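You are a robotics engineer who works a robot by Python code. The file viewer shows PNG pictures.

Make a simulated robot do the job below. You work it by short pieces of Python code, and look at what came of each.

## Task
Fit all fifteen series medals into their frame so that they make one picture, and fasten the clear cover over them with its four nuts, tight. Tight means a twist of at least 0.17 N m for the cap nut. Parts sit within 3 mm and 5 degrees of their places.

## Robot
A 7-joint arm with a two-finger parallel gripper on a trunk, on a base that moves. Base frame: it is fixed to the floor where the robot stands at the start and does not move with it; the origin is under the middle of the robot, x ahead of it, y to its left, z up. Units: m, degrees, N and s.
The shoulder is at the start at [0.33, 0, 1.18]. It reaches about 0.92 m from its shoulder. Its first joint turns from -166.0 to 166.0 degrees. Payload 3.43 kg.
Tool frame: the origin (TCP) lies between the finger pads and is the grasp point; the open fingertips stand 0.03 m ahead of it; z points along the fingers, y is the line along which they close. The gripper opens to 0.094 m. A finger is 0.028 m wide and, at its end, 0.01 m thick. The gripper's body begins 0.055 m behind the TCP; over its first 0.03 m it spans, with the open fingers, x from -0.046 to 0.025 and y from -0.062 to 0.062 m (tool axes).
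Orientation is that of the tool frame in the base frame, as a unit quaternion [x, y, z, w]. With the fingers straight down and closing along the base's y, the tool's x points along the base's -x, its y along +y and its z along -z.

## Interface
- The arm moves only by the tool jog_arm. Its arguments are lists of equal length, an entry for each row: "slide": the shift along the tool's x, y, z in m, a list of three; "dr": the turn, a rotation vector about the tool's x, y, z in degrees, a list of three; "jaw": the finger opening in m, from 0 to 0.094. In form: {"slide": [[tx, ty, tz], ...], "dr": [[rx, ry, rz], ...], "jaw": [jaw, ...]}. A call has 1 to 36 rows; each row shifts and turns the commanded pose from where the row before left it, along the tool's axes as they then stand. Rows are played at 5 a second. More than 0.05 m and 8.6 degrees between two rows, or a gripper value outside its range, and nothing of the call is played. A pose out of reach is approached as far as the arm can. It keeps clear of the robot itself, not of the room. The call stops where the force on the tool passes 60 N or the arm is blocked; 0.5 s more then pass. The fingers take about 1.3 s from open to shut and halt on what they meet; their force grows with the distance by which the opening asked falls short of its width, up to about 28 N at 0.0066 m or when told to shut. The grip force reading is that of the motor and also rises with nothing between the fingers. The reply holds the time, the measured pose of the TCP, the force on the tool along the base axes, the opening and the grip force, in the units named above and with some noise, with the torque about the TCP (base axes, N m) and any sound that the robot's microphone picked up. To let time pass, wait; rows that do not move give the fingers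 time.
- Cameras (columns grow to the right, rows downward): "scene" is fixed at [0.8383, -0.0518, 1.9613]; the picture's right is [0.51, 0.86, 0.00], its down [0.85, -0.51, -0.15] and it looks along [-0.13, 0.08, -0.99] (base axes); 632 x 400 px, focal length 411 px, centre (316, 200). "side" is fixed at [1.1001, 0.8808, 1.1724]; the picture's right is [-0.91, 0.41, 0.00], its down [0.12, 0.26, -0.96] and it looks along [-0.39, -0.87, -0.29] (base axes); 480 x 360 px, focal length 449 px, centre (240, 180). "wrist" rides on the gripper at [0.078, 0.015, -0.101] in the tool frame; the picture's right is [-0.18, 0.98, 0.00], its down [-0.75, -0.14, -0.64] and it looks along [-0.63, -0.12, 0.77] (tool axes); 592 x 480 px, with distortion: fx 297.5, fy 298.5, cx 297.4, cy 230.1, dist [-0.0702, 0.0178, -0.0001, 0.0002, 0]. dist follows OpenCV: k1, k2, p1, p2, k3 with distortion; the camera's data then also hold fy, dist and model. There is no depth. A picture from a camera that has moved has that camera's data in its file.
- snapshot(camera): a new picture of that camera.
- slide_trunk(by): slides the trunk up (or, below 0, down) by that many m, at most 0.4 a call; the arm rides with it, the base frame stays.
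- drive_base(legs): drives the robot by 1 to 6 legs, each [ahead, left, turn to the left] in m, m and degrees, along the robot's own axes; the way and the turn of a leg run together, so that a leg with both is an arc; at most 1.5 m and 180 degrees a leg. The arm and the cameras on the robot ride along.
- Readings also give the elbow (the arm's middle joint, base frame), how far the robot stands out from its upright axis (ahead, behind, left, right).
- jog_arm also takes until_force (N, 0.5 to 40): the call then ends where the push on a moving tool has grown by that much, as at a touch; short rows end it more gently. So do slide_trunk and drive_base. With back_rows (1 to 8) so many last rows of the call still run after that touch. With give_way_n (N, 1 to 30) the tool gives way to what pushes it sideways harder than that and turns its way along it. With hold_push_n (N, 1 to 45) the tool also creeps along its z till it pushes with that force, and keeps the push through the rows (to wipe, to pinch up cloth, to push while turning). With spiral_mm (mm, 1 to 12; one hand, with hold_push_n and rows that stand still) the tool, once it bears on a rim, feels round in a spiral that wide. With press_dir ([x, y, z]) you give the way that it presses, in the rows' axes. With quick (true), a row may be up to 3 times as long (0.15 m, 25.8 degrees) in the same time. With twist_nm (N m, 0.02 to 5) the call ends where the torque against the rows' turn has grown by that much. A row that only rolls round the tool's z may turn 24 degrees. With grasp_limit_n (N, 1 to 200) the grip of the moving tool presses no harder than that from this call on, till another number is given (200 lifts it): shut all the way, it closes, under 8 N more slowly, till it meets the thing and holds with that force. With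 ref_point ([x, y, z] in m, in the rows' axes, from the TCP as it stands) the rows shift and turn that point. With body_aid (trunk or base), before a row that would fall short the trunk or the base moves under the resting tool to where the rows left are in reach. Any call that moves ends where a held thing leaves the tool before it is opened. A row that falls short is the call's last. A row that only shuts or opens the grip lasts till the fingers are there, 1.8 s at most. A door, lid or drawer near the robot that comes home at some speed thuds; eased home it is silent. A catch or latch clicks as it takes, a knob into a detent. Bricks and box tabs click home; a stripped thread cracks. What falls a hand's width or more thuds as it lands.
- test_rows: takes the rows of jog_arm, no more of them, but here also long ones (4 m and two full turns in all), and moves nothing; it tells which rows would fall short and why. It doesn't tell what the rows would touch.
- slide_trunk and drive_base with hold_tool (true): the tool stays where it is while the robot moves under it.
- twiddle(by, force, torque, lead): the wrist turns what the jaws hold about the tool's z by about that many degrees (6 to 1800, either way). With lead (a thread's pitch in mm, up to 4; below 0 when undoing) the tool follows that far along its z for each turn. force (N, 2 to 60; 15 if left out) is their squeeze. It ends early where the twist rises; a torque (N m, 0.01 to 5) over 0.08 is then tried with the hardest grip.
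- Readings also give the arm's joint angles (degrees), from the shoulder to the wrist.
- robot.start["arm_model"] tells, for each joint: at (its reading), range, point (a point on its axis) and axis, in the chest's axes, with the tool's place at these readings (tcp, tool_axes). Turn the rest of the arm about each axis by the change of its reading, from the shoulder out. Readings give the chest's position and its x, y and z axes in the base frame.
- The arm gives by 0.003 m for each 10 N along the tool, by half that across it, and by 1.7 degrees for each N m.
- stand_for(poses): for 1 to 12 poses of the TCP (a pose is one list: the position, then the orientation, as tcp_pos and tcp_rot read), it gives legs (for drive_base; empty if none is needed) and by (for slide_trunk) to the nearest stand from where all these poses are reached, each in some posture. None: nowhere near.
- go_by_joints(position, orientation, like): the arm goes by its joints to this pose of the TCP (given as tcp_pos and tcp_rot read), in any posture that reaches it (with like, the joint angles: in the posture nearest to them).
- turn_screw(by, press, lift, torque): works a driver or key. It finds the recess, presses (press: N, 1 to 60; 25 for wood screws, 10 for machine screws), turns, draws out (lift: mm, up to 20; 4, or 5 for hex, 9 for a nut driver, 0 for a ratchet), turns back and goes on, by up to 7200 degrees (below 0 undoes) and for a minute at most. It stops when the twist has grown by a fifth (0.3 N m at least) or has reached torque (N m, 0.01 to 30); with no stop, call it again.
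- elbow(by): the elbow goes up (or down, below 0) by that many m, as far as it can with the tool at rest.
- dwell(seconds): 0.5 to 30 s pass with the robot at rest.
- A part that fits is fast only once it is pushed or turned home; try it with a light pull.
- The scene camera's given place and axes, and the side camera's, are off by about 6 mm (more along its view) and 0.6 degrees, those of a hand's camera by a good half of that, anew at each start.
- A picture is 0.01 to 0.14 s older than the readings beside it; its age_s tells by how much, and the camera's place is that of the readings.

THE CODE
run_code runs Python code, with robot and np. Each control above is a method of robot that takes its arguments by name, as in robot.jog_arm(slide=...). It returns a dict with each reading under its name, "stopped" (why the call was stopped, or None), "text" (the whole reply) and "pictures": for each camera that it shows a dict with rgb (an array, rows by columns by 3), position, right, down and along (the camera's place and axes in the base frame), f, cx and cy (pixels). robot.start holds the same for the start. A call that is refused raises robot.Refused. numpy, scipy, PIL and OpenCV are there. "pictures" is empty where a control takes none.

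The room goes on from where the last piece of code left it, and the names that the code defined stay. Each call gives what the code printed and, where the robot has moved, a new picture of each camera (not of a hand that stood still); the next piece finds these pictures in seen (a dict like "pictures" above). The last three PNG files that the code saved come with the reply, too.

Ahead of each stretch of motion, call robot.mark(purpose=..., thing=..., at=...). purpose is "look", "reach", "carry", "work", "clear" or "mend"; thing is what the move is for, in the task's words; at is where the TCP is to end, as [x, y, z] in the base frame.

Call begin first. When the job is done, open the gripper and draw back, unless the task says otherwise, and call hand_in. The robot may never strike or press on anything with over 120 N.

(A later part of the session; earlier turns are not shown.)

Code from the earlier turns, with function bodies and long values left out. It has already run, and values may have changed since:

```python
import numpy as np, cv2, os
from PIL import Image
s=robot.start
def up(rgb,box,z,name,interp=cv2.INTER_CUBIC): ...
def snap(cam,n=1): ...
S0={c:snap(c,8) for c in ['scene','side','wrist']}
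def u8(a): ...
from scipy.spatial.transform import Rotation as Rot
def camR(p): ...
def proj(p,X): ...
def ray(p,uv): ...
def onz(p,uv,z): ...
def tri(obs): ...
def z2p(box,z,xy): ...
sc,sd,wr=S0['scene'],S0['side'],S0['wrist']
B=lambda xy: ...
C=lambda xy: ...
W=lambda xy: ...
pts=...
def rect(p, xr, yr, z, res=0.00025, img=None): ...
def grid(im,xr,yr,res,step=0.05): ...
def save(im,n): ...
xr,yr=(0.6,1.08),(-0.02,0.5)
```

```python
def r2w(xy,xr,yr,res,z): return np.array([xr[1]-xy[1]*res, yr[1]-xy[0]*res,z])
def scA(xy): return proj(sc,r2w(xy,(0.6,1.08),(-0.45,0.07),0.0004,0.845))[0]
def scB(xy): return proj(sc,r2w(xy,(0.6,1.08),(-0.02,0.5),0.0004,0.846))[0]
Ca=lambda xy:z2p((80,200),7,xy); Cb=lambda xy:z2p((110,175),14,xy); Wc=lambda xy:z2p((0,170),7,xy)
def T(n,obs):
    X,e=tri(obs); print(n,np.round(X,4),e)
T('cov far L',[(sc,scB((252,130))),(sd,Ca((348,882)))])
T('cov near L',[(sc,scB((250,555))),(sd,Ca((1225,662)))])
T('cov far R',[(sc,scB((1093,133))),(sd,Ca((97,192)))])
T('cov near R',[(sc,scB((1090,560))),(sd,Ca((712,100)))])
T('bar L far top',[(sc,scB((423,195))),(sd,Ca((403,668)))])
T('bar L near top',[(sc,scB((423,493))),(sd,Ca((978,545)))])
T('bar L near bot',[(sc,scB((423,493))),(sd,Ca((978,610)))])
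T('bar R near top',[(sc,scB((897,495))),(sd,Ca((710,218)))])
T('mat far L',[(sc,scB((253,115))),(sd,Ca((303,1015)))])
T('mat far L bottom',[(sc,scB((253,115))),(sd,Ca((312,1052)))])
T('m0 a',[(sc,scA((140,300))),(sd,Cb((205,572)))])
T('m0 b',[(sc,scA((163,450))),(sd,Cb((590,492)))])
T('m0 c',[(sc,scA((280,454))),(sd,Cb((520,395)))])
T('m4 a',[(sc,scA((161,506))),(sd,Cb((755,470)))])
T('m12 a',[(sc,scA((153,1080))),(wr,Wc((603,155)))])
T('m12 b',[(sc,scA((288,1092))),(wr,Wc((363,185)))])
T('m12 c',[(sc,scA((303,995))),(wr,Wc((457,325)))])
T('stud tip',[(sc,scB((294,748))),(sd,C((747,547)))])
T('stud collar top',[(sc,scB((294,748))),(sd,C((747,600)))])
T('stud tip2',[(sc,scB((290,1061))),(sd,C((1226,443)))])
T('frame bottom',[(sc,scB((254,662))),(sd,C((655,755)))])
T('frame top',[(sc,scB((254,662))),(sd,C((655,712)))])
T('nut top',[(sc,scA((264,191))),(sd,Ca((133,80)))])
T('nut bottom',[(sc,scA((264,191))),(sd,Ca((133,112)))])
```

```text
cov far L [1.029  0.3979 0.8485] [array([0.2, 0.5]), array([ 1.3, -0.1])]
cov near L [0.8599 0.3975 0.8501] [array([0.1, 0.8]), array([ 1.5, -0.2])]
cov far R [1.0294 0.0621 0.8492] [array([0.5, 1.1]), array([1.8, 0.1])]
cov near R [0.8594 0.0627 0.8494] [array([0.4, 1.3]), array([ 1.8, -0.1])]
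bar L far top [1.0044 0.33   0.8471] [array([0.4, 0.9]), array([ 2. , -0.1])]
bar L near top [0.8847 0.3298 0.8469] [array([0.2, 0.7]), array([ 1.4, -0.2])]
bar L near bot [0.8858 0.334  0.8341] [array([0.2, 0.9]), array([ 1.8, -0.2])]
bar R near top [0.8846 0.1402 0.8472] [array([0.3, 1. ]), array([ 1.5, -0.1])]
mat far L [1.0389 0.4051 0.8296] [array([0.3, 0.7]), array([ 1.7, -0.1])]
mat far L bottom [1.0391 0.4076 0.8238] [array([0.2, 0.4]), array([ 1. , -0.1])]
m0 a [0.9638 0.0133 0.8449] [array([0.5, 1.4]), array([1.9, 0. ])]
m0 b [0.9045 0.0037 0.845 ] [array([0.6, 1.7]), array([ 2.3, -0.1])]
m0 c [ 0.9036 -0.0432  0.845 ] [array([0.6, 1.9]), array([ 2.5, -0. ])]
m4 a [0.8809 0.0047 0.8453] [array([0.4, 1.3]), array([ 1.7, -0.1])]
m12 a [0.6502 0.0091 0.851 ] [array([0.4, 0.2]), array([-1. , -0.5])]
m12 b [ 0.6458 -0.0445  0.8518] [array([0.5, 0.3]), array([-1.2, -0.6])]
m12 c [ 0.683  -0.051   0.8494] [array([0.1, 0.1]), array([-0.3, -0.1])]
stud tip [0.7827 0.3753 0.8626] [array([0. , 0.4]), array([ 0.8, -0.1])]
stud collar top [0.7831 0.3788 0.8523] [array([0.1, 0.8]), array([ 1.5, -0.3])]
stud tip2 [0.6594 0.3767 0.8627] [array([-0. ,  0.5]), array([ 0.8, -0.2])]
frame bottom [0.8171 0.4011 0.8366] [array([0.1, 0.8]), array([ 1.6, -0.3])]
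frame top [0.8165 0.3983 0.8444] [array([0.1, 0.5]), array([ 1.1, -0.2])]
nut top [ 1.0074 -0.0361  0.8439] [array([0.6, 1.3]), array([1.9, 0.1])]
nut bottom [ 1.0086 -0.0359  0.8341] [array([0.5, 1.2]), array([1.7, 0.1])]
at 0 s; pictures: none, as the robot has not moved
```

```python
MP=[[(140,300),(304,313),(280,454),(163,450)],
[(456,288),(563,320),(586,451),(447,456)],
[(711,336),(848,315),(875,428),(730,444)],
[(161,506),(299,552),(297,620),(250,660),(181,657)],
[(462,524),(584,553),(558,692),(446,630)],
[(760,518),(872,583),(829,667),(688,672)],
[(998,571),(1113,522),(1131,655),(1028,665)],
[(189,755),(311,768),(296,886),(146,868)],
[(460,731),(580,750),(566,862),(447,879)],
[(739,747),(850,747),(842,891),(778,888),(734,843)],
[(984,773),(1121,753),(1144,857),(1014,914)],
[(188,993),(304,995),(288,1093),(153,1080)],
[(455,977),(557,988),(571,1110),(450,1094)],
[(744,968),(841,959),(873,1089),(749,1116)],
[(1040,963),(1139,993),(1115,1111),(971,1117)]]
M0=[np.array([r2w(q,(0.6,1.08),(-0.45,0.07),0.0004,0.845)[:2] for q in m]) for m in MP]
NP=[[(357,716),(494,716),(590,716),(750,718),(872,718),(983,720)],
[(357,831),(501,826),(594,854),(722,829),(840,859),(982,830)],
[(357,955),(463,950),(624,987),(722,977),(840,977),(981,988)],
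[(356,1091),(495,1092),(618,1093),(747,1093),(847,1094),(981,1095)]]
wB=lambda q:r2w(q,(0.6,1.08),(-0.02,0.5),0.0004,0.846)[:2]
N0=np.array([[wB(q) for q in r] for r in NP])
def cells_from(N,ch):
    Cc={}
    for r in range(3):
        for c in range(5):
            q=[N[r,c],N[r,c+1],N[r+1,c+1],N[r+1,c]]
            if (r,c)==(0,0): q=[ch[0],ch[1]]+q[1:]
            if (r,c)==(0,4): q=[q[0],ch[2],ch[3]]+q[2:]
            Cc[r,c]=np.array(q)
    return Cc
CH0=np.array([wB(q) for q in [(357,760),(400,716),(935,718),(983,765)]])
C0=cells_from(N0,CH0)
def R2(a): return np.array([[np.cos(a),-np.sin(a)],[np.sin(a),np.cos(a)]])
def fit2(A,Bq):
    a=A-A.mean(0); b=Bq-Bq.mean(0)
    th=np.arctan2((a[:,0]*b[:,1]-a[:,1]*b[:,0]).sum(),(a*b).sum())
    t=Bq.mean(0)-R2(th)@A.mean(0)
    return th,t,np.sqrt((((A@R2(th).T+t)-Bq)**2).sum(1).mean())
ASG={}
for i,m in enumerate(M0):
    L=[]
    for k,c in C0.items():
        if len(c)!=len(m): continue
        for s_ in range(len(m)):
            th,t,e=fit2(np.roll(m,-s_,0),c); L.append((e,k,s_,th,t))
    L.sort(key=lambda a:a[0])
    ASG[i]=L[0]
    print(i,np.round(m.mean(0),3),[(round(l[0]*1000,1),l[1],round(np.degrees(l[3]))) for l in L[:3]])
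# preview
xr,yr,res=(0.62,0.82),(0.08,0.38),0.00025
xs=np.arange(xr[1],xr[0],-res); ys=np.arange(yr[1],yr[0],-res); XX,YY=np.meshgrid(xs,ys,indexing='ij')
out=rect(sc,xr,yr,0.846,res)
for i,(e,k,s_,th,t) in ASG.items():
    Q=(np.c_[XX.ravel(),YY.ravel()]-t)@R2(th)
    uv=proj(sc,np.c_[Q,np.full(len(Q),0.845)]).reshape(*XX.shape,2).astype(np.float32)
    im=u8(cv2.remap(sc['avg'],uv[...,0],uv[...,1],cv2.INTER_CUBIC))
    pl=M0[i]@R2(th).T+t
    mask=np.zeros(XX.shape,np.uint8); cv2.fillPoly(mask,[np.round(np.c_[(yr[1]-pl[:,1])/res,(xr[1]-pl[:,0])/res]).astype(np.int32)],1)
    out[mask>0]=im[mask>0]
    c=pl.mean(0); cv2.putText(out,str(i),(int((yr[1]-c[1])/res),int((xr[1]-c[0])/res)),0,0.8,(0,0,0),2)
save(out,'a.png')
```

```text
0 [ 0.928 -0.019] [(np.float64(1.3), (1, 4), -86), (np.float64(4.2), (2, 0), -174), (np.float64(5.5), (1, 1), 174)]
1 [ 0.929 -0.135] [(np.float64(1.3), (0, 2), -89), (np.float64(4.9), (1, 3), -2), (np.float64(5.1), (2, 0), 5)]
2 [ 0.928 -0.246] [(np.float64(1.0), (2, 4), 170), (np.float64(2.3), (2, 4), -10), (np.float64(2.6), (1, 2), 88)]
3 [ 0.84  -0.025] [(np.float64(1.5), (0, 4), 94), (np.float64(7.2), (0, 0), -173), (np.float64(12.3), (0, 0), 109)]
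4 [ 0.84  -0.135] [(np.float64(0.5), (1, 0), 102), (np.float64(2.6), (1, 3), -168), (np.float64(4.8), (1, 2), 114)]
5 [ 0.836 -0.245] [(np.float64(0.9), (1, 1), 102), (np.float64(5.3), (1, 4), -159), (np.float64(5.3), (0, 3), -170)]
6 [ 0.839 -0.357] [(np.float64(1.2), (2, 2), -100), (np.float64(3.4), (2, 3), 80), (np.float64(4.0), (0, 3), -24)]
7 [ 0.752 -0.024] [(np.float64(0.8), (1, 3), -83), (np.float64(3.0), (1, 0), -173), (np.float64(3.4), (0, 2), -170)]
8 [ 0.758 -0.135] [(np.float64(0.7), (0, 3), 173), (np.float64(3.8), (2, 4), -87), (np.float64(4.0), (1, 3), 0)]
9 [ 0.751 -0.245] [(np.float64(0.9), (0, 0), -87), (np.float64(6.5), (0, 4), -180), (np.float64(12.2), (0, 0), -162)]
10 [ 0.75  -0.356] [(np.float64(1.1), (2, 0), 79), (np.float64(2.6), (1, 4), 168), (np.float64(3.4), (1, 2), -97)]
11 [ 0.664 -0.023] [(np.float64(1.1), (0, 1), 96), (np.float64(4.0), (2, 3), 103), (np.float64(4.6), (2, 3), -77)]
12 [ 0.663 -0.133] [(np.float64(0.9), (2, 3), -174), (np.float64(2.9), (2, 2), 6), (np.float64(3.8), (0, 3), 82)]
13 [ 0.667 -0.251] [(np.float64(0.7), (1, 2), 179), (np.float64(2.3), (2, 4), -99), (np.float64(3.8), (2, 0), -4)]
14 [ 0.662 -0.357] [(np.float64(0.8), (2, 1), -79), (np.float64(5.1), (1, 2), -160), (np.float64(5.2), (1, 1), 95)]
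at 0 s; pictures: a.png
```

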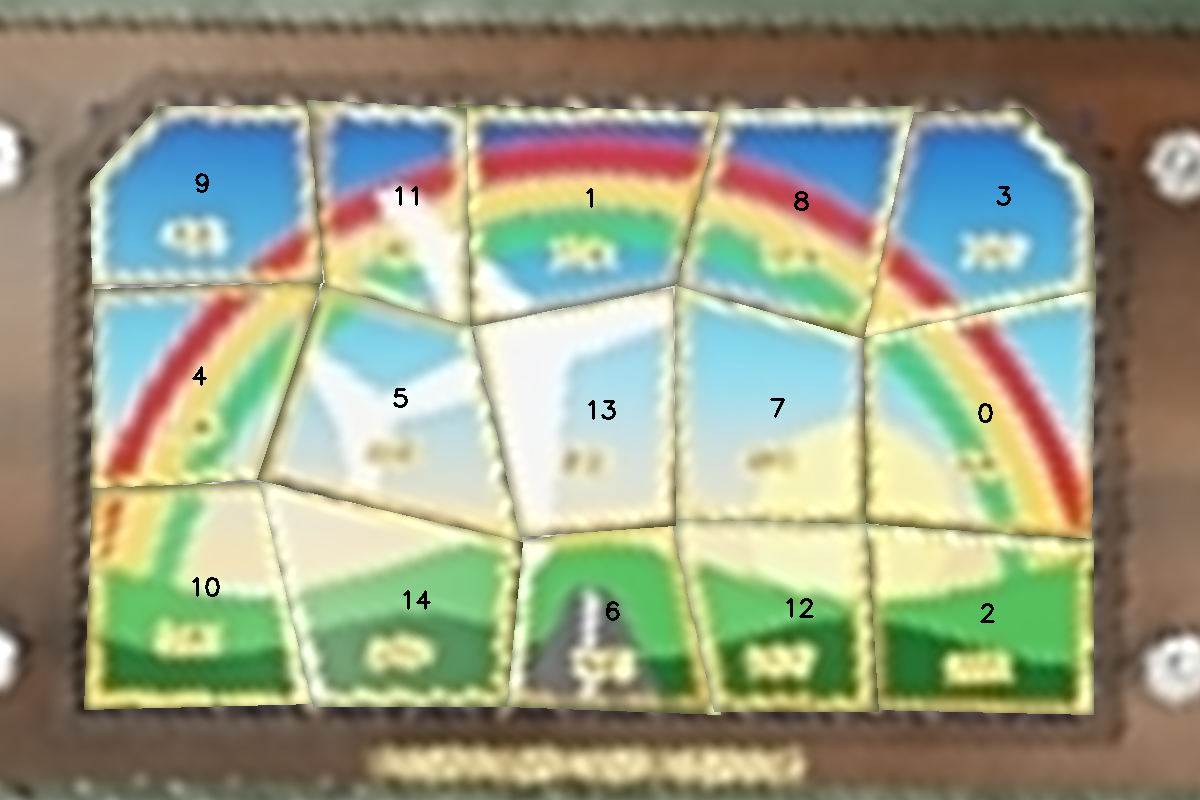

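```python
for k,c in C0.items():
    n=len(c); E=[c[(j+1)%n]-c[j] for j in range(n)]
    ang=[np.degrees(np.arctan2(e[1],e[0])) for e in E]
    i=[i for i in ASG if ASG[i][1]==k][0]
    print(k,'medal',i,'rot',round(np.degrees(ASG[i][3])),[(round(a),round(np.linalg.norm(e)*1000)) for a,e in zip(ang,E)])
up(u8(sd['avg']),(340,0,480,140),7,'a.png')
up(u8(wr['avg']),(380,110,592,330),5,'b.png')
up(u8(wr['avg']),(60,150,240,330),6,'c.png')
AM=s['arm_model']
q0=np.radians(AM['at']); AX=np.array(AM['axis']); AX/=np.linalg.norm(AX,axis=1,keepdims=True); PT=np.array(AM['point']); RG=np.radians(AM['range'])
def fk(q,full=False):
    R=np.eye(3); t=np.zeros(3); pts=[];axs=[]
    for j in range(7):
        pts.append(R@PT[j]+t); axs.append(R@AX[j])
        Rj=Rot.from_rotvec(AX[j]*(q[j]-q0[j])).as_matrix()
        t=t+R@(PT[j]-Rj@PT[j]); R=R@Rj
    p=R@np.array(AM['tcp'])+t; Rt=R@np.array(AM['tool_axes']).T
    return (p,Rt,np.array(pts),np.array(axs)) if full else (p,Rt)
print(fk(np.zeros(7),True))
```

```text
(0, 0) medal 9 rot -87 [(-44, 25), (-90, 38), (-176, 44), (92, 58), (0, 28)]
(0, 1) medal 11 rot 96 [(-90, 38), (-178, 55), (73, 39), (4, 44)]
(0, 2) medal 1 rot -89 [(-91, 64), (166, 46), (101, 52), (2, 55)]
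(0, 3) medal 8 rot 173 [(-90, 49), (167, 58), (76, 49), (-14, 46)]
(0, 4) medal 3 rot 94 [(-90, 25), (-134, 27), (179, 26), (102, 58), (-13, 58)]
(1, 0) medal 4 rot 102 [(-88, 58), (163, 52), (93, 42), (0, 50)]
(1, 1) medal 5 rot 102 [(-107, 39), (-167, 55), (77, 66), (-17, 52)]
(1, 2) medal 13 rot 179 [(-79, 52), (180, 59), (96, 39), (13, 55)]
(1, 3) medal 7 rot -83 [(-104, 49), (180, 47), (90, 47), (0, 59)]
(1, 4) medal 0 rot -86 [(-78, 58), (180, 63), (86, 57), (0, 47)]
(2, 0) medal 10 rot 79 [(-87, 42), (-167, 58), (90, 56), (0, 54)]
(2, 1) medal 14 rot -79 [(-103, 66), (177, 42), (90, 49), (13, 58)]
(2, 2) medal 6 rot -100 [(-84, 39), (-168, 47), (90, 52), (-3, 42)]
(2, 3) medal 12 rot -174 [(-90, 47), (-177, 47), (89, 40), (12, 47)]
(2, 4) medal 2 rot 170 [(-94, 57), (180, 43), (90, 54), (3, 47)]
(array([-3.07740517e-04, -6.46159674e-02, -9.04661436e-01]), array([[-9.99999992e-01,  6.31988093e-06, -1.60236677e-04],
       [ 6.28331944e-06,  9.99999984e-01,  2.28185335e-04],
       [ 1.60228115e-04,  2.28184326e-04, -9.99999966e-01]]), array([[-1.00000000e-04, -2.00000000e-04,  1.00300000e-01],
       [-1.07133024e-04, -1.65631303e-04,  3.00006160e-04],
       [-9.78423313e-05, -1.12770298e-04, -1.11076190e-01],
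       [ 3.74008583e-02, -1.28678342e-04, -3.70695406e-01],
       [-2.04447715e-04, -5.71219386e-05, -4.75903989e-01],
       [-2.74385165e-04, -6.46832269e-02, -6.99661450e-01],
       [-2.86110002e-04, -6.46602724e-02, -7.69661446e-01]]), array([[ 9.99999975e-05,  1.99999995e-04, -9.99999975e-01],
       [ 1.10461269e-05, -9.99999970e-01, -2.43688546e-04],
       [ 1.42026574e-06,  2.30818099e-04, -9.99999973e-01],
       [ 8.16604541e-05, -9.99999974e-01, -2.10586413e-04],
       [-1.04517604e-04,  1.92247065e-04, -9.99999976e-01],
       [ 1.28036511e-05, -9.99999974e-01, -2.27927398e-04],
       [-1.60236676e-04,  2.28185334e-04, -9.99999961e-01]]))
at 0 s; pictures: a.png, b.png, c.png
```

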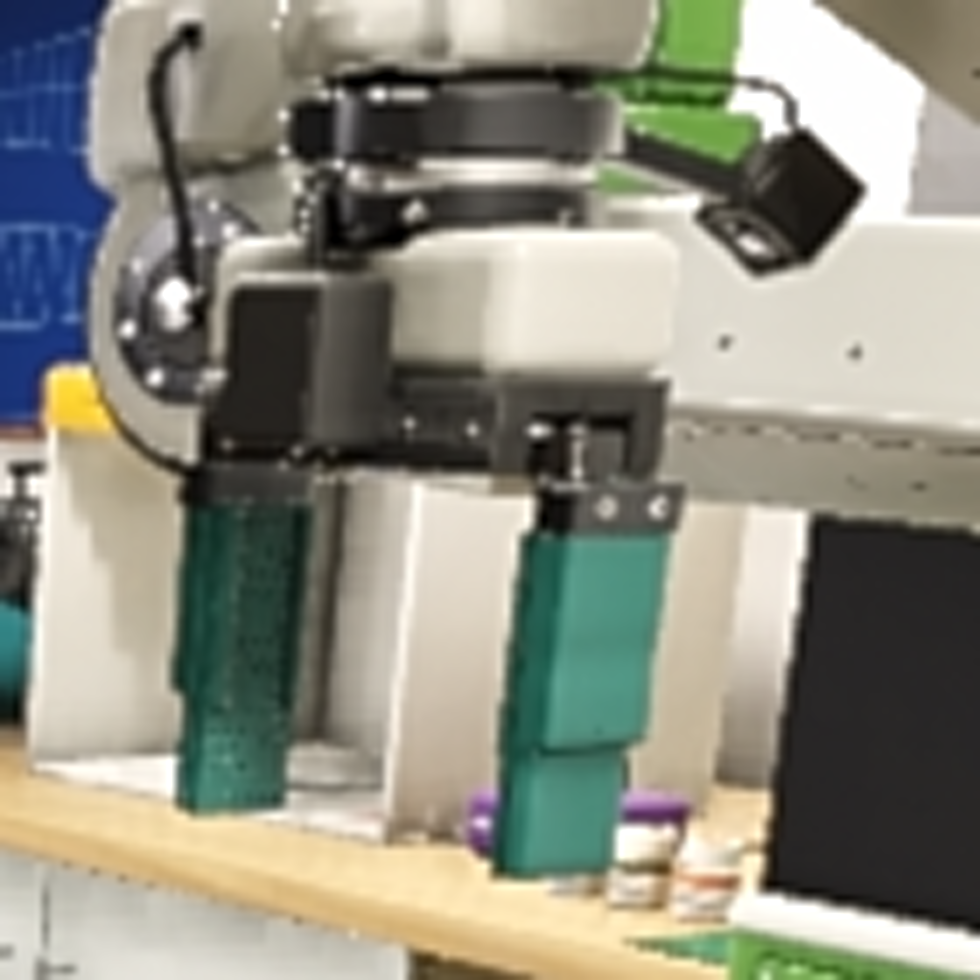

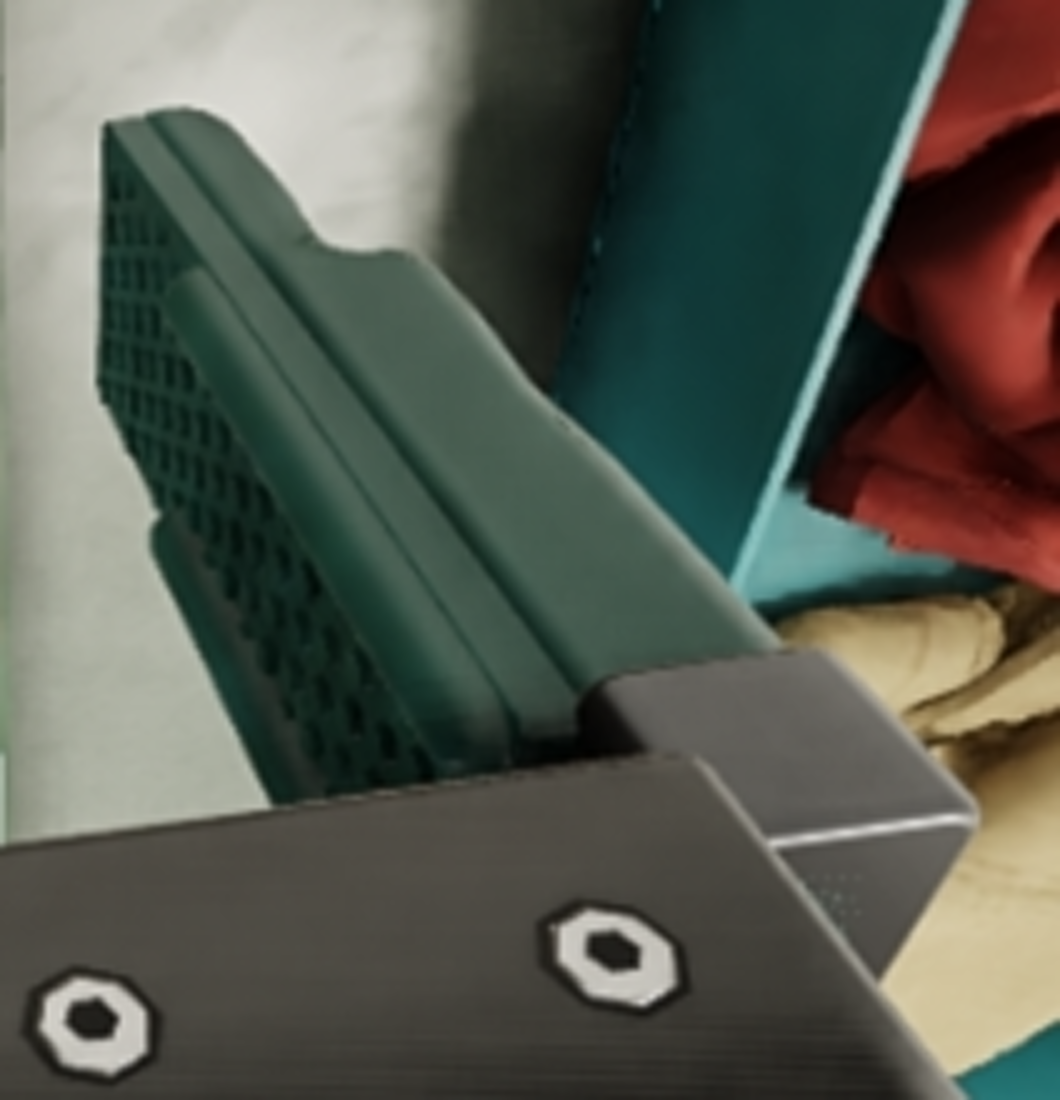

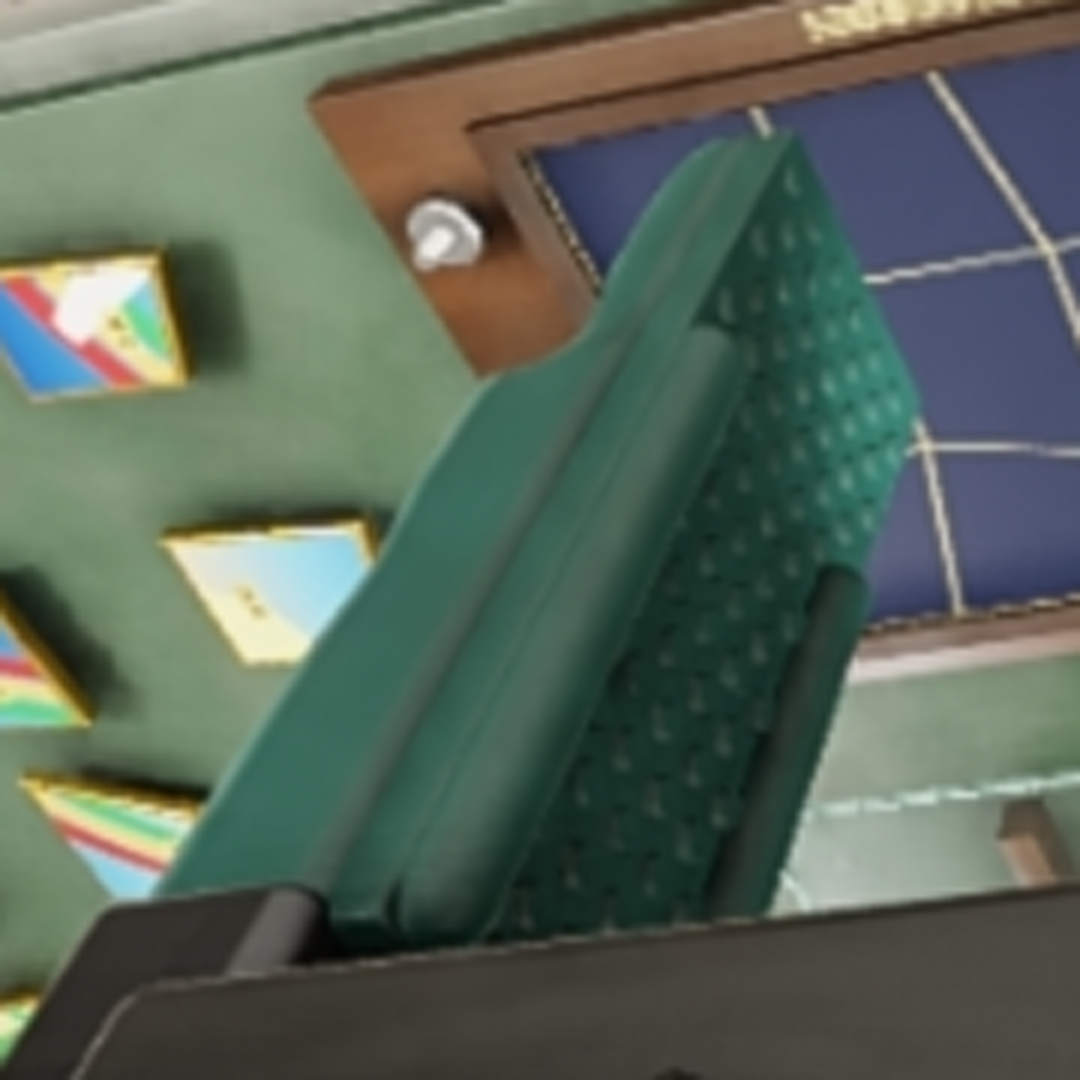

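```python
def pose_of(r): return np.array(r['tcp_pos']),Rot.from_quat(r['tcp_rot']).as_matrix()
r=robot.snapshot(camera='wrist'); print(r['text']); 
print({k:v for k,v in r.items() if k not in('pictures','text')})
p0,R0=pose_of(s)
w=s['pictures']['wrist']
CT0=R0.T@(w['position']-p0); CR0=camR(w)@R0
print(CT0,CR0)
tw=dict(w); tw['position']=CT0; tw['right'],tw['down'],tw['along']=CR0
F=np.array([[0.014,0.047,0.03],[-0.014,0.047,0.03],[0.014,-0.047,0.03],[-0.014,-0.047,0.03]])
obs=np.array([z2p((380,110),5,(105,124)),z2p((380,110),5,(97,385)),z2p((60,150),6,(795,130)),z2p((60,150),6,(920,400))])
print(proj(tw,F),obs)
print(onz(tw,obs,0.03))
```

```text
taken
{'stopped': None, 'taken': ''}
[ 0.0764      0.01570237 -0.1011688 ] [[-0.18473492  0.98278761  0.00123403]
 [-0.75363125 -0.14085417 -0.64202807]
 [-0.63080341 -0.11953501  0.76668014]]
[[388.9777872  140.06496522]
 [388.79336279 190.63510301]
 [197.68343145 173.27459962]
 [217.16697592 217.05093932]] [[400.6        134.4       ]
 [399.         186.6       ]
 [192.08333333 171.25      ]
 [212.91666667 216.25      ]]
[[ 0.01584939  0.05230484  0.03      ]
 [-0.01245743  0.05223522  0.03      ]
 [ 0.01562163 -0.04933518  0.03      ]
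 [-0.0130234  -0.04915237  0.03      ]]
at 0 s; pictures: none, as the robot has not moved
```

```python
RD=np.diag([-1.,1,-1])
def Rz(a): return Rot.from_euler('z',a,degrees=True).as_matrix()
def Rdown(psi): return Rz(psi)@RD
def ik(p,R,q,chest,it=100):
    q=q.copy()
    for i in range(it):
        pp,RR,pts,axs=fk(q,True)
        e=np.r_[p-chest-pp,0.3*Rot.from_matrix(R@RR.T).as_rotvec()]
        if np.linalg.norm(e)<1e-5: break
        J=np.vstack([np.cross(axs,pp-pts).T,0.3*axs.T])
        Wt=np.ones(7)
        for _ in range(3):
            Jw=J*Wt; dq=Wt*(Jw.T@np.linalg.solve(Jw@Jw.T+1e-4*np.eye(6),e))
            bad=((q+dq>RG[:,1])&(dq>0))|((q+dq<RG[:,0])&(dq<0))
            if not bad.any(): break
            Wt[bad]=0
        m=np.abs(dq).max()
        if m>0.1: dq*=0.1/m
        q=np.clip(q+dq,RG[:,0],RG[:,1])
    return q,np.linalg.norm(e)
chest=np.array(s['chest position'])
def centroid(P):
    x,y=P.T; c=x*np.roll(y,-1)-np.roll(x,-1)*y; A=c.sum()/2
    return np.array([((x+np.roll(x,-1))*c).sum(),((y+np.roll(y,-1))*c).sum()])/(6*A)
for i in range(15):
    c=centroid(M0[i]); q,e=ik(np.r_[c,0.875],Rdown(-45),q0,chest)
    c2=centroid(C0[ASG[i][1]]); q2,e2=ik(np.r_[c2,0.88],Rdown(0),q0,chest)
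    print(i,np.round(np.degrees(q)),round(e,4),'|',np.round(np.degrees(q2)),round(e2,4))
```

```text
0 [-33.  75.  82.  62. -73. -90.  17.] 0.0 | [ -76.   67.   86.  109.  -69. -101.  -30.] 0.0
1 [-20.  76.  81.  58. -73. -90.   8.] 0.0 | [-76.  70.  82.  90. -70. -97. -12.] 0.0
2 [ -4.  77.  80.  45. -74. -88.   5.] 0.0 | [ -84.   65.   88.  118.  -69. -103.  -32.] 0.0
3 [-43.  72.  85.  85. -72. -94.   4.] 0.0 | [-69.  69.  84.  99. -70. -99. -27.] 0.0
4 [-29.  72.  83.  82. -71. -94.  -7.] 0.0 | [-85.  70.  81.  86. -70. -97.   2.] 0.0
5 [-14.  73.  82.  73. -72. -92. -13.] 0.0 | [-86.  69.  83.  94. -69. -98.  -6.] 0.0
6 [  5.  76.  81.  54. -73. -89. -13.] 0.0 | [ -92.   67.   86.  110.  -69. -101.  -15.] 0.0
7 [-52.  69.  87. 106. -70. -98.  -7.] 0.0 | [ -81.   68.   85.  105.  -69. -100.  -21.] 0.0
8 [-35.  69.  85. 100. -70. -98. -18.] 0.0 | [-73.  69.  83.  95. -70. -98. -20.] 0.0
9 [-18.  71.  84.  91. -71. -96. -26.] 0.0 | [-78.  72.  80.  77. -70. -95.   3.] 0.0
10 [ -1.  73.  83.  77. -72. -93. -29.] 0.0 | [-94.  69.  83.  95. -69. -99.   2.] 0.0
11 [ -60.   64.   90.  123.  -67. -104.  -15.] 0.0 | [-77.  71.  81.  84. -70. -96.  -4.] 0.0
12 [ -40.   63.   88.  119.  -67. -104.  -30.] 0.0 | [ -88.   66.   87.  114.  -69. -102.  -23.] 0.0
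13 [ -19.   67.   86.  107.  -68. -100.  -40.] 0.0 | [-84.  68.  84. 100. -69. -99. -14.] 0.0
14 [ -2.  74.  89.  92. -74. -92. -45.] 0.0 | [ -93.   68.   84.  102.  -69. -100.   -6.] 0.0
at 0 s; pictures: none, as the robot has not moved
```

```python
from scipy.interpolate import PchipInterpolator
from scipy.spatial.transform import Slerp
LOG=[]; VIEWS=[]
CMD={'p':np.array([0.572,0.32,1.087]),'R':Rdown(0),'jaw':0.094,'psi':0.0}
def rows_to(poses,jaws,p=None,R=None):
    p=CMD['p'] if p is None else p; R=CMD['R'] if R is None else R
    sl=[];dr=[]
    for pp,RR in poses:
        sl.append((R.T@(pp-p)).tolist()); dr.append(np.degrees(Rot.from_matrix(R.T@RR).as_rotvec()).tolist()); p,R=pp,RR
    return dict(slide=sl,dr=dr,jaw=[float(j) for j in jaws])
def show(r):
    p,R=pose_of(r)
    print('t',r['t'],'p',p,'dp_mm',np.round((p-CMD['p'])*1000,1),'dR',np.round(np.degrees(Rot.from_matrix(R@CMD['R'].T).as_rotvec()),2),'F',r['force'],'T',r['wrist_torque'],'w',r['gripper_width'],'g',r['grasp_force'],'q',r['joint angles'],'ch',r['chest position'],'stop',r['stopped'])
    ex=[l for l in r['text'].split('\n') if l.split(':')[0] not in ('t','tcp_pos','tcp_rot','force','wrist_torque','gripper_width','grasp_force','joint angles','elbow','trunk travel left (down, up)','robot x, y, heading','stands out','chest position','chest axes')]
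    if ex: print(ex)
def play(poses,jaws,**kw):
    global LAST
    rows=rows_to(poses,jaws)
    r=robot.jog_arm(**rows,**kw); LAST=r
    CMD['p'],CMD['R']=np.array(poses[-1][0]),poses[-1][1]; CMD['jaw']=jaws[-1]
    show(r); LOG.append((dict(CMD),{k:v for k,v in r.items() if k!='pictures'}))
    if r['stopped']:
        CMD['p'],CMD['R']=pose_of(r)
    return r
def ease(n,a=0.3):
    # trapezoid-like smooth speed profile
    t=(np.arange(2000)+0.5)/2000; v=np.minimum(1,np.minimum(t,1-t)/a); v=np.sin(v*np.pi/2)
    S=np.r_[0,np.cumsum(v)]/v.sum(); return np.interp(np.arange(1,n+1)/n,np.linspace(0,1,2001),S)
def path(wps,vmax=0.04,wmax=8.3,nmin=2,a=0.2):
    # wps: list of (pos, psi) after the present command; smooth curve through them
    W_=np.array([np.r_[CMD['p'],CMD['psi']]]+[np.r_[p,ps] for p,ps in wps])
    d=np.maximum(np.linalg.norm(np.diff(W_[:,:3],axis=0),axis=1)/vmax,np.abs(np.diff(W_[:,3]))/wmax)+1e-6
    u=np.r_[0,np.cumsum(d)]; f=PchipInterpolator(u,W_)
    uu=np.linspace(0,u[-1],1500); Q=f(uu)
    dd=np.maximum(np.linalg.norm(np.diff(Q[:,:3],axis=0),axis=1)/vmax,np.abs(np.diff(Q[:,3]))/wmax)+1e-9
    L=np.r_[0,np.cumsum(dd)]
    for n in range(max(nmin,int(L[-1])),80):
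        Sx=ease(n,a)*L[-1]
        if np.diff(np.r_[0,Sx]).max()<=1.0: break
    Q=f(np.interp(Sx,L,uu)); Q[-1]=W_[-1]
    return Q
def go(wps,jaw=None,jaw_from=0.0,test=False,hold=0,vmax=0.04,wmax=8.3,nmin=2,**kw):
    Q=path(wps,vmax,wmax,nmin); n=len(Q)
    poses=[(q[:3],Rdown(q[3])) for q in Q]
    j0=CMD['jaw']; j1=j0 if jaw is None else jaw
    jaws=[j0 if (k+1)/n<=jaw_from else j1 for k in range(n)]
    poses+= [poses[-1]]*hold; jaws+=[j1]*hold
    if test:
        t=robot.test_rows(**rows_to(poses,jaws)); print(n,t['text']); return t
    r=play(poses,jaws,**kw); CMD['psi']=Q[-1][3]
    return r
def view(tag,n=3):
    p=snap('wrist',n); p['tag']=tag; p['r']={k:v for k,v in LAST.items() if k!='pictures'}; p['cmd']=dict(CMD); del p['ims']
    VIEWS.append(p); return p
wr['tag']='start'; wr['r']={k:v for k,v in s.items() if k!='pictures'}; wr['cmd']=dict(CMD); VIEWS.append(wr)
go([([0.63,0.24,1.0],-25)],jaw=0.07,test=True)
robot.mark(purpose='reach',thing='medal 11 (top row, second cell)',at=[0.664,-0.023,0.875])
r=go([([0.63,0.24,1.0],-25)],jaw=0.06)
v=view('way1')
up(u8(v['avg']),(0,0,592,330),2.4,'a.png')
print(v['position'],r['pictures']['wrist']['position'])
```

```text
4 every row is in reach
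t 1.3 p [0.6298 0.2373 1.0029] dp_mm [-0.2 -2.7  2.9] dR [0.21 0.42 0.04] F [0.9, -0.1, 0.6] T [0.02, 0.01, 0.0] w 0.0599 g 0.1 q [-95.5, 88.9, 84.5, 115.2, -91.3, -95.8, 5.4] ch [0.3303, 0.0004, 1.1793] stop None
["joints allow a turn about the tool's z of: [160.0, -110.0]"]
Traceback (most recent call last):
  File "code11", line 62, in <module>
    print(v['position'],r['pictures']['wrist']['position'])
                        ~~~~~~~~~~~~~^^^^^^^^^
KeyError: 'wrist'
at 1 s; pictures: scene, wrist, side, a.png
```

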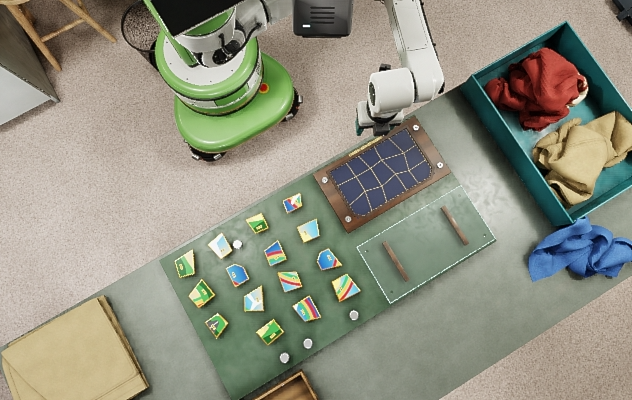

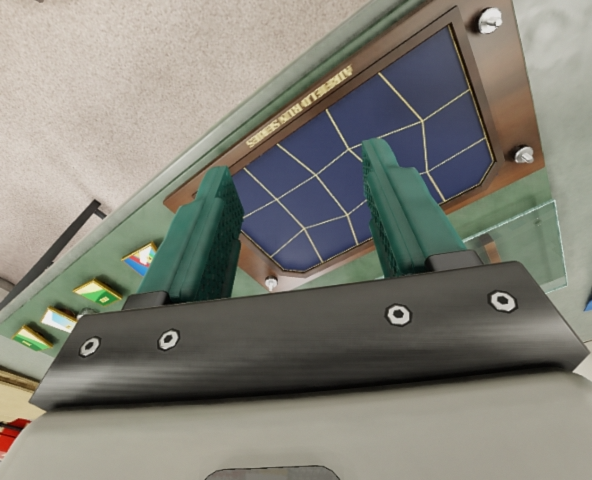

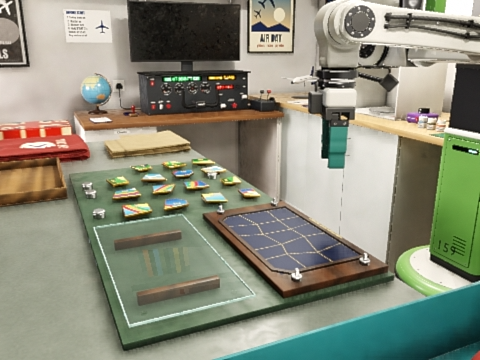

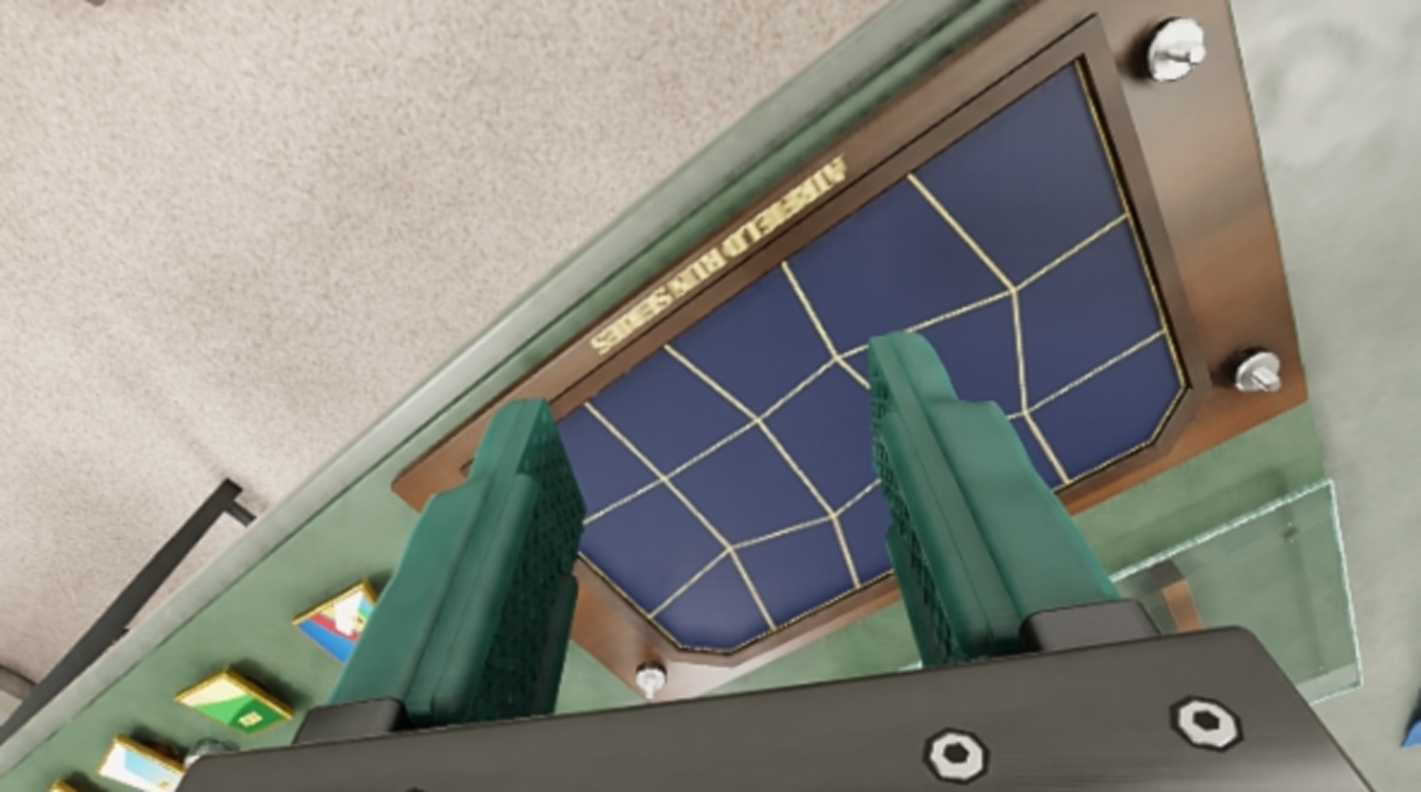

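```python
def tcp_from_cam(p,CT=np.array([0.0768,0.0155,-0.1013])):
    R=camR(p).T@CR0   # tool rotation
    return p['position']-R@CT,R
for p in [v,seen['wrist'],snap('wrist')]:
    pp,R=tcp_from_cam(p); print(p['position'],np.round(pp,4),np.round(np.degrees(Rot.from_matrix(R@CMD['R'].T).as_rotvec()),2),p['age_s'])
v=view('way1b',4)
up(u8(v['avg']),(190,150,270,250),10,'a.png')
up(u8(v['avg']),(340,125,420,225),10,'b.png')
up(u8(v['avg']),(420,0,560,200),6,'c.png')
print(seen['wrist'].keys())
```

```text
[0.5672 0.2824 1.1025] [0.6298 0.2361 1.0008] [ 0.22  0.22 -0.13] 0.015
[0.5672 0.2824 1.1025] [0.6298 0.2361 1.0008] [ 0.22  0.22 -0.13] 0.015
[0.5672 0.2824 1.1025] [0.6298 0.2361 1.0008] [ 0.22  0.22 -0.13] 0.015
dict_keys(['position', 'right', 'down', 'along', 'f', 'cx', 'cy', 'fy', 'dist', 'model', 'age_s', 'rgb'])
at 1 s; pictures: a.png, b.png, c.png
```

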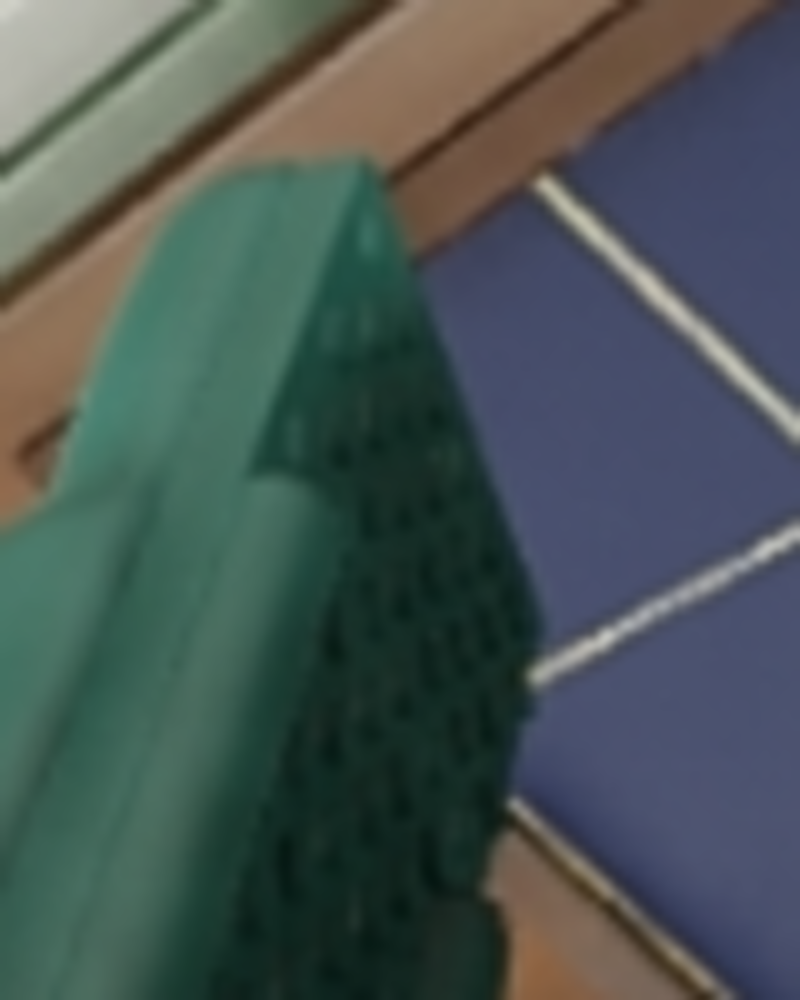

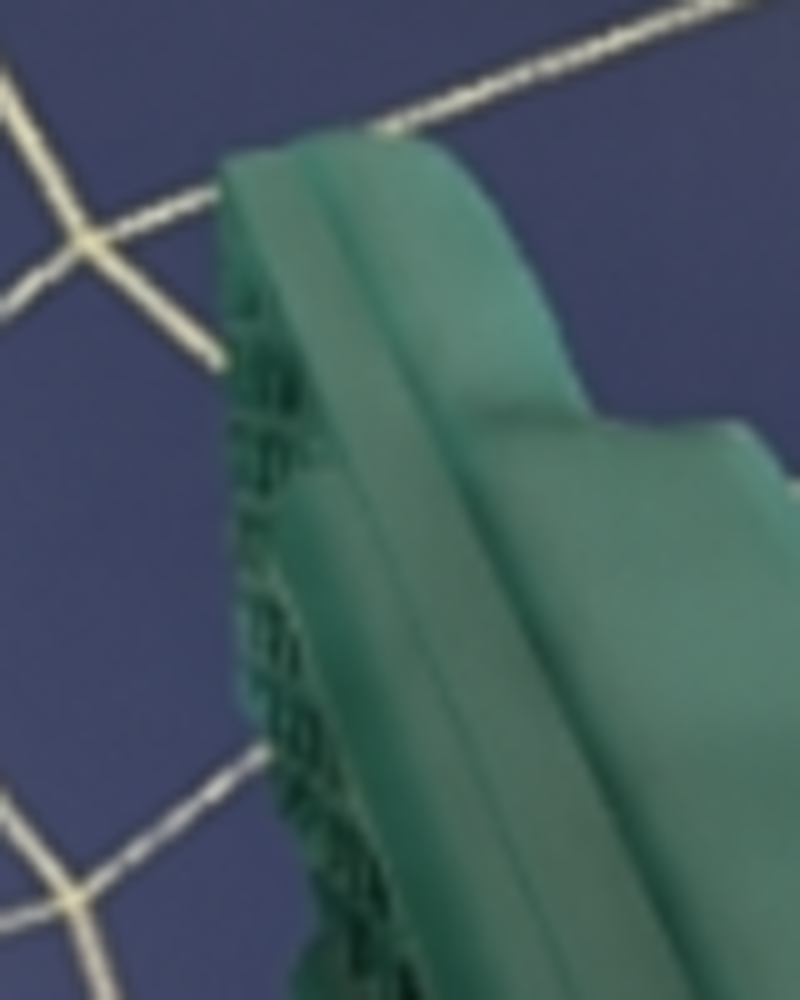

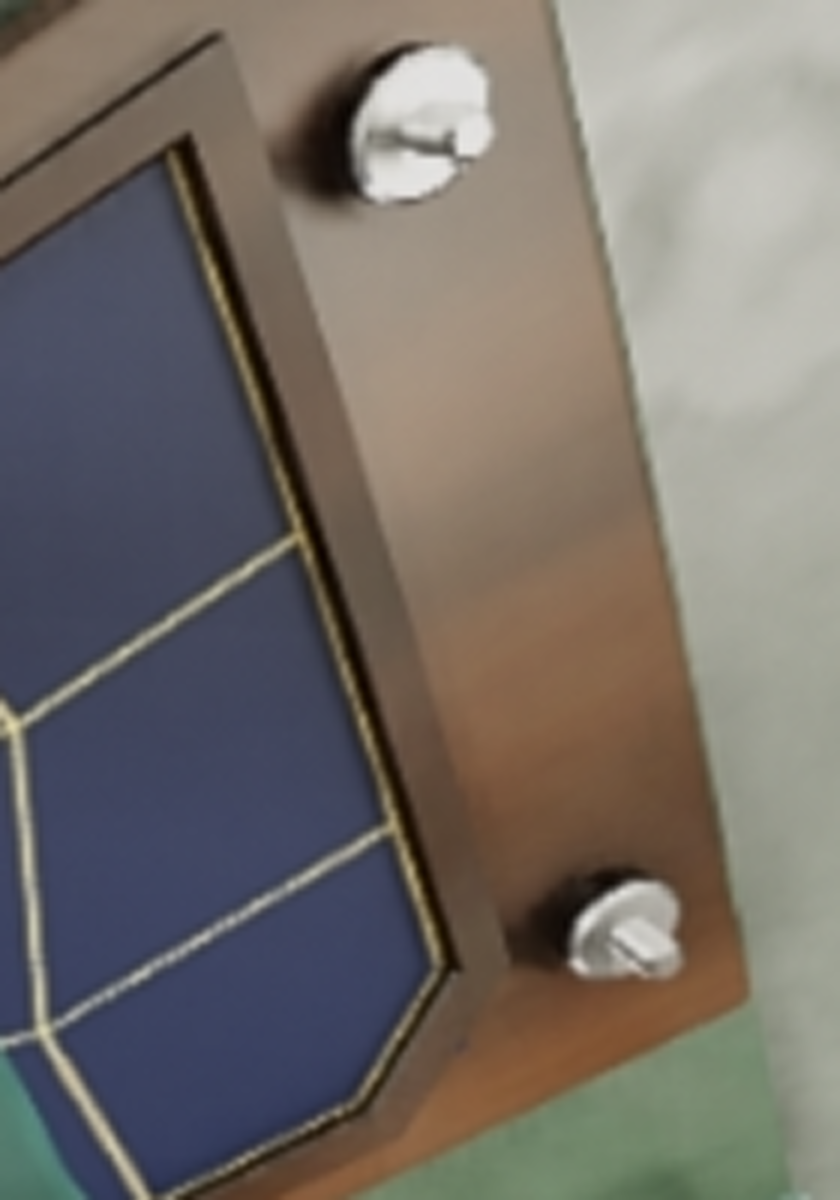

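```python
print(LAST['text'])
pp,R=fk(np.radians(LAST['joint angles'])); print(pp+np.array(LAST['chest position']),np.degrees(Rot.from_matrix(R@CMD['R'].T).as_rotvec()))
o2=np.array([z2p((340,125),10,(221,158)),z2p((340,125),10,(240,700)),z2p((190,150),10,(368,157)),z2p((190,150),10,(543,625))])
print(onz(tw,o2,0.03)); print(onz(tw,obs,0.03))
FOBS=[(0.094,obs),(0.06,o2)]
xr,yr=(0.61,0.83),(0.05,0.42)
a=rect(v,xr,yr,0.846,0.0003); b=rect(wr,xr,yr,0.846,0.0003)
for im in (a,b):
    for c in C0.values(): cv2.polylines(im,[np.round(np.c_[(yr[1]-c[:,1]),(xr[1]-c[:,0])]/0.0003).astype(np.int32)],True,(255,0,0),1)
save(a,'a.png'); save(b,'b.png')
```

```text
t: 1.3
tcp_pos: [0.6298, 0.2373, 1.0029]
tcp_rot: [0.216, 0.976, 0.001, -0.004]
force: [0.9, -0.1, 0.6]
wrist_torque: [0.02, 0.01, 0.0]
gripper_width: 0.0599
grasp_force: 0.1
joint angles: [-95.5, 88.9, 84.5, 115.2, -91.3, -95.8, 5.4]
elbow: [0.33, 0.3714, 1.1767]
joints allow a turn about the tool's z of: [160.0, -110.0]
trunk travel left (down, up): [-0.375, 0.235]
robot x, y, heading: [-0.0021, -0.0002, -0.0]
stands out: [0.694, 0.45, 0.437, 0.29]
chest position: [0.3303, 0.0004, 1.1793]
chest axes: [[1.0, 0.0002, -0.0001], [-0.0002, 1.0, -0.0001], [0.0001, 0.0001, 1.0]]
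[0.62974611 0.23781352 1.00311081] [ 0.17441675  0.3133427  -0.09924381]
[[ 0.01607148  0.03444454  0.03      ]
 [-0.01406488  0.03385587  0.03      ]
 [ 0.0154447  -0.0313287   0.03      ]
 [-0.01346578 -0.03126215  0.03      ]]
[[ 0.01584939  0.05230484  0.03      ]
 [-0.01245743  0.05223522  0.03      ]
 [ 0.01562163 -0.04933518  0.03      ]
 [-0.0130234  -0.04915237  0.03      ]]
at 1 s; pictures: a.png, b.png
```

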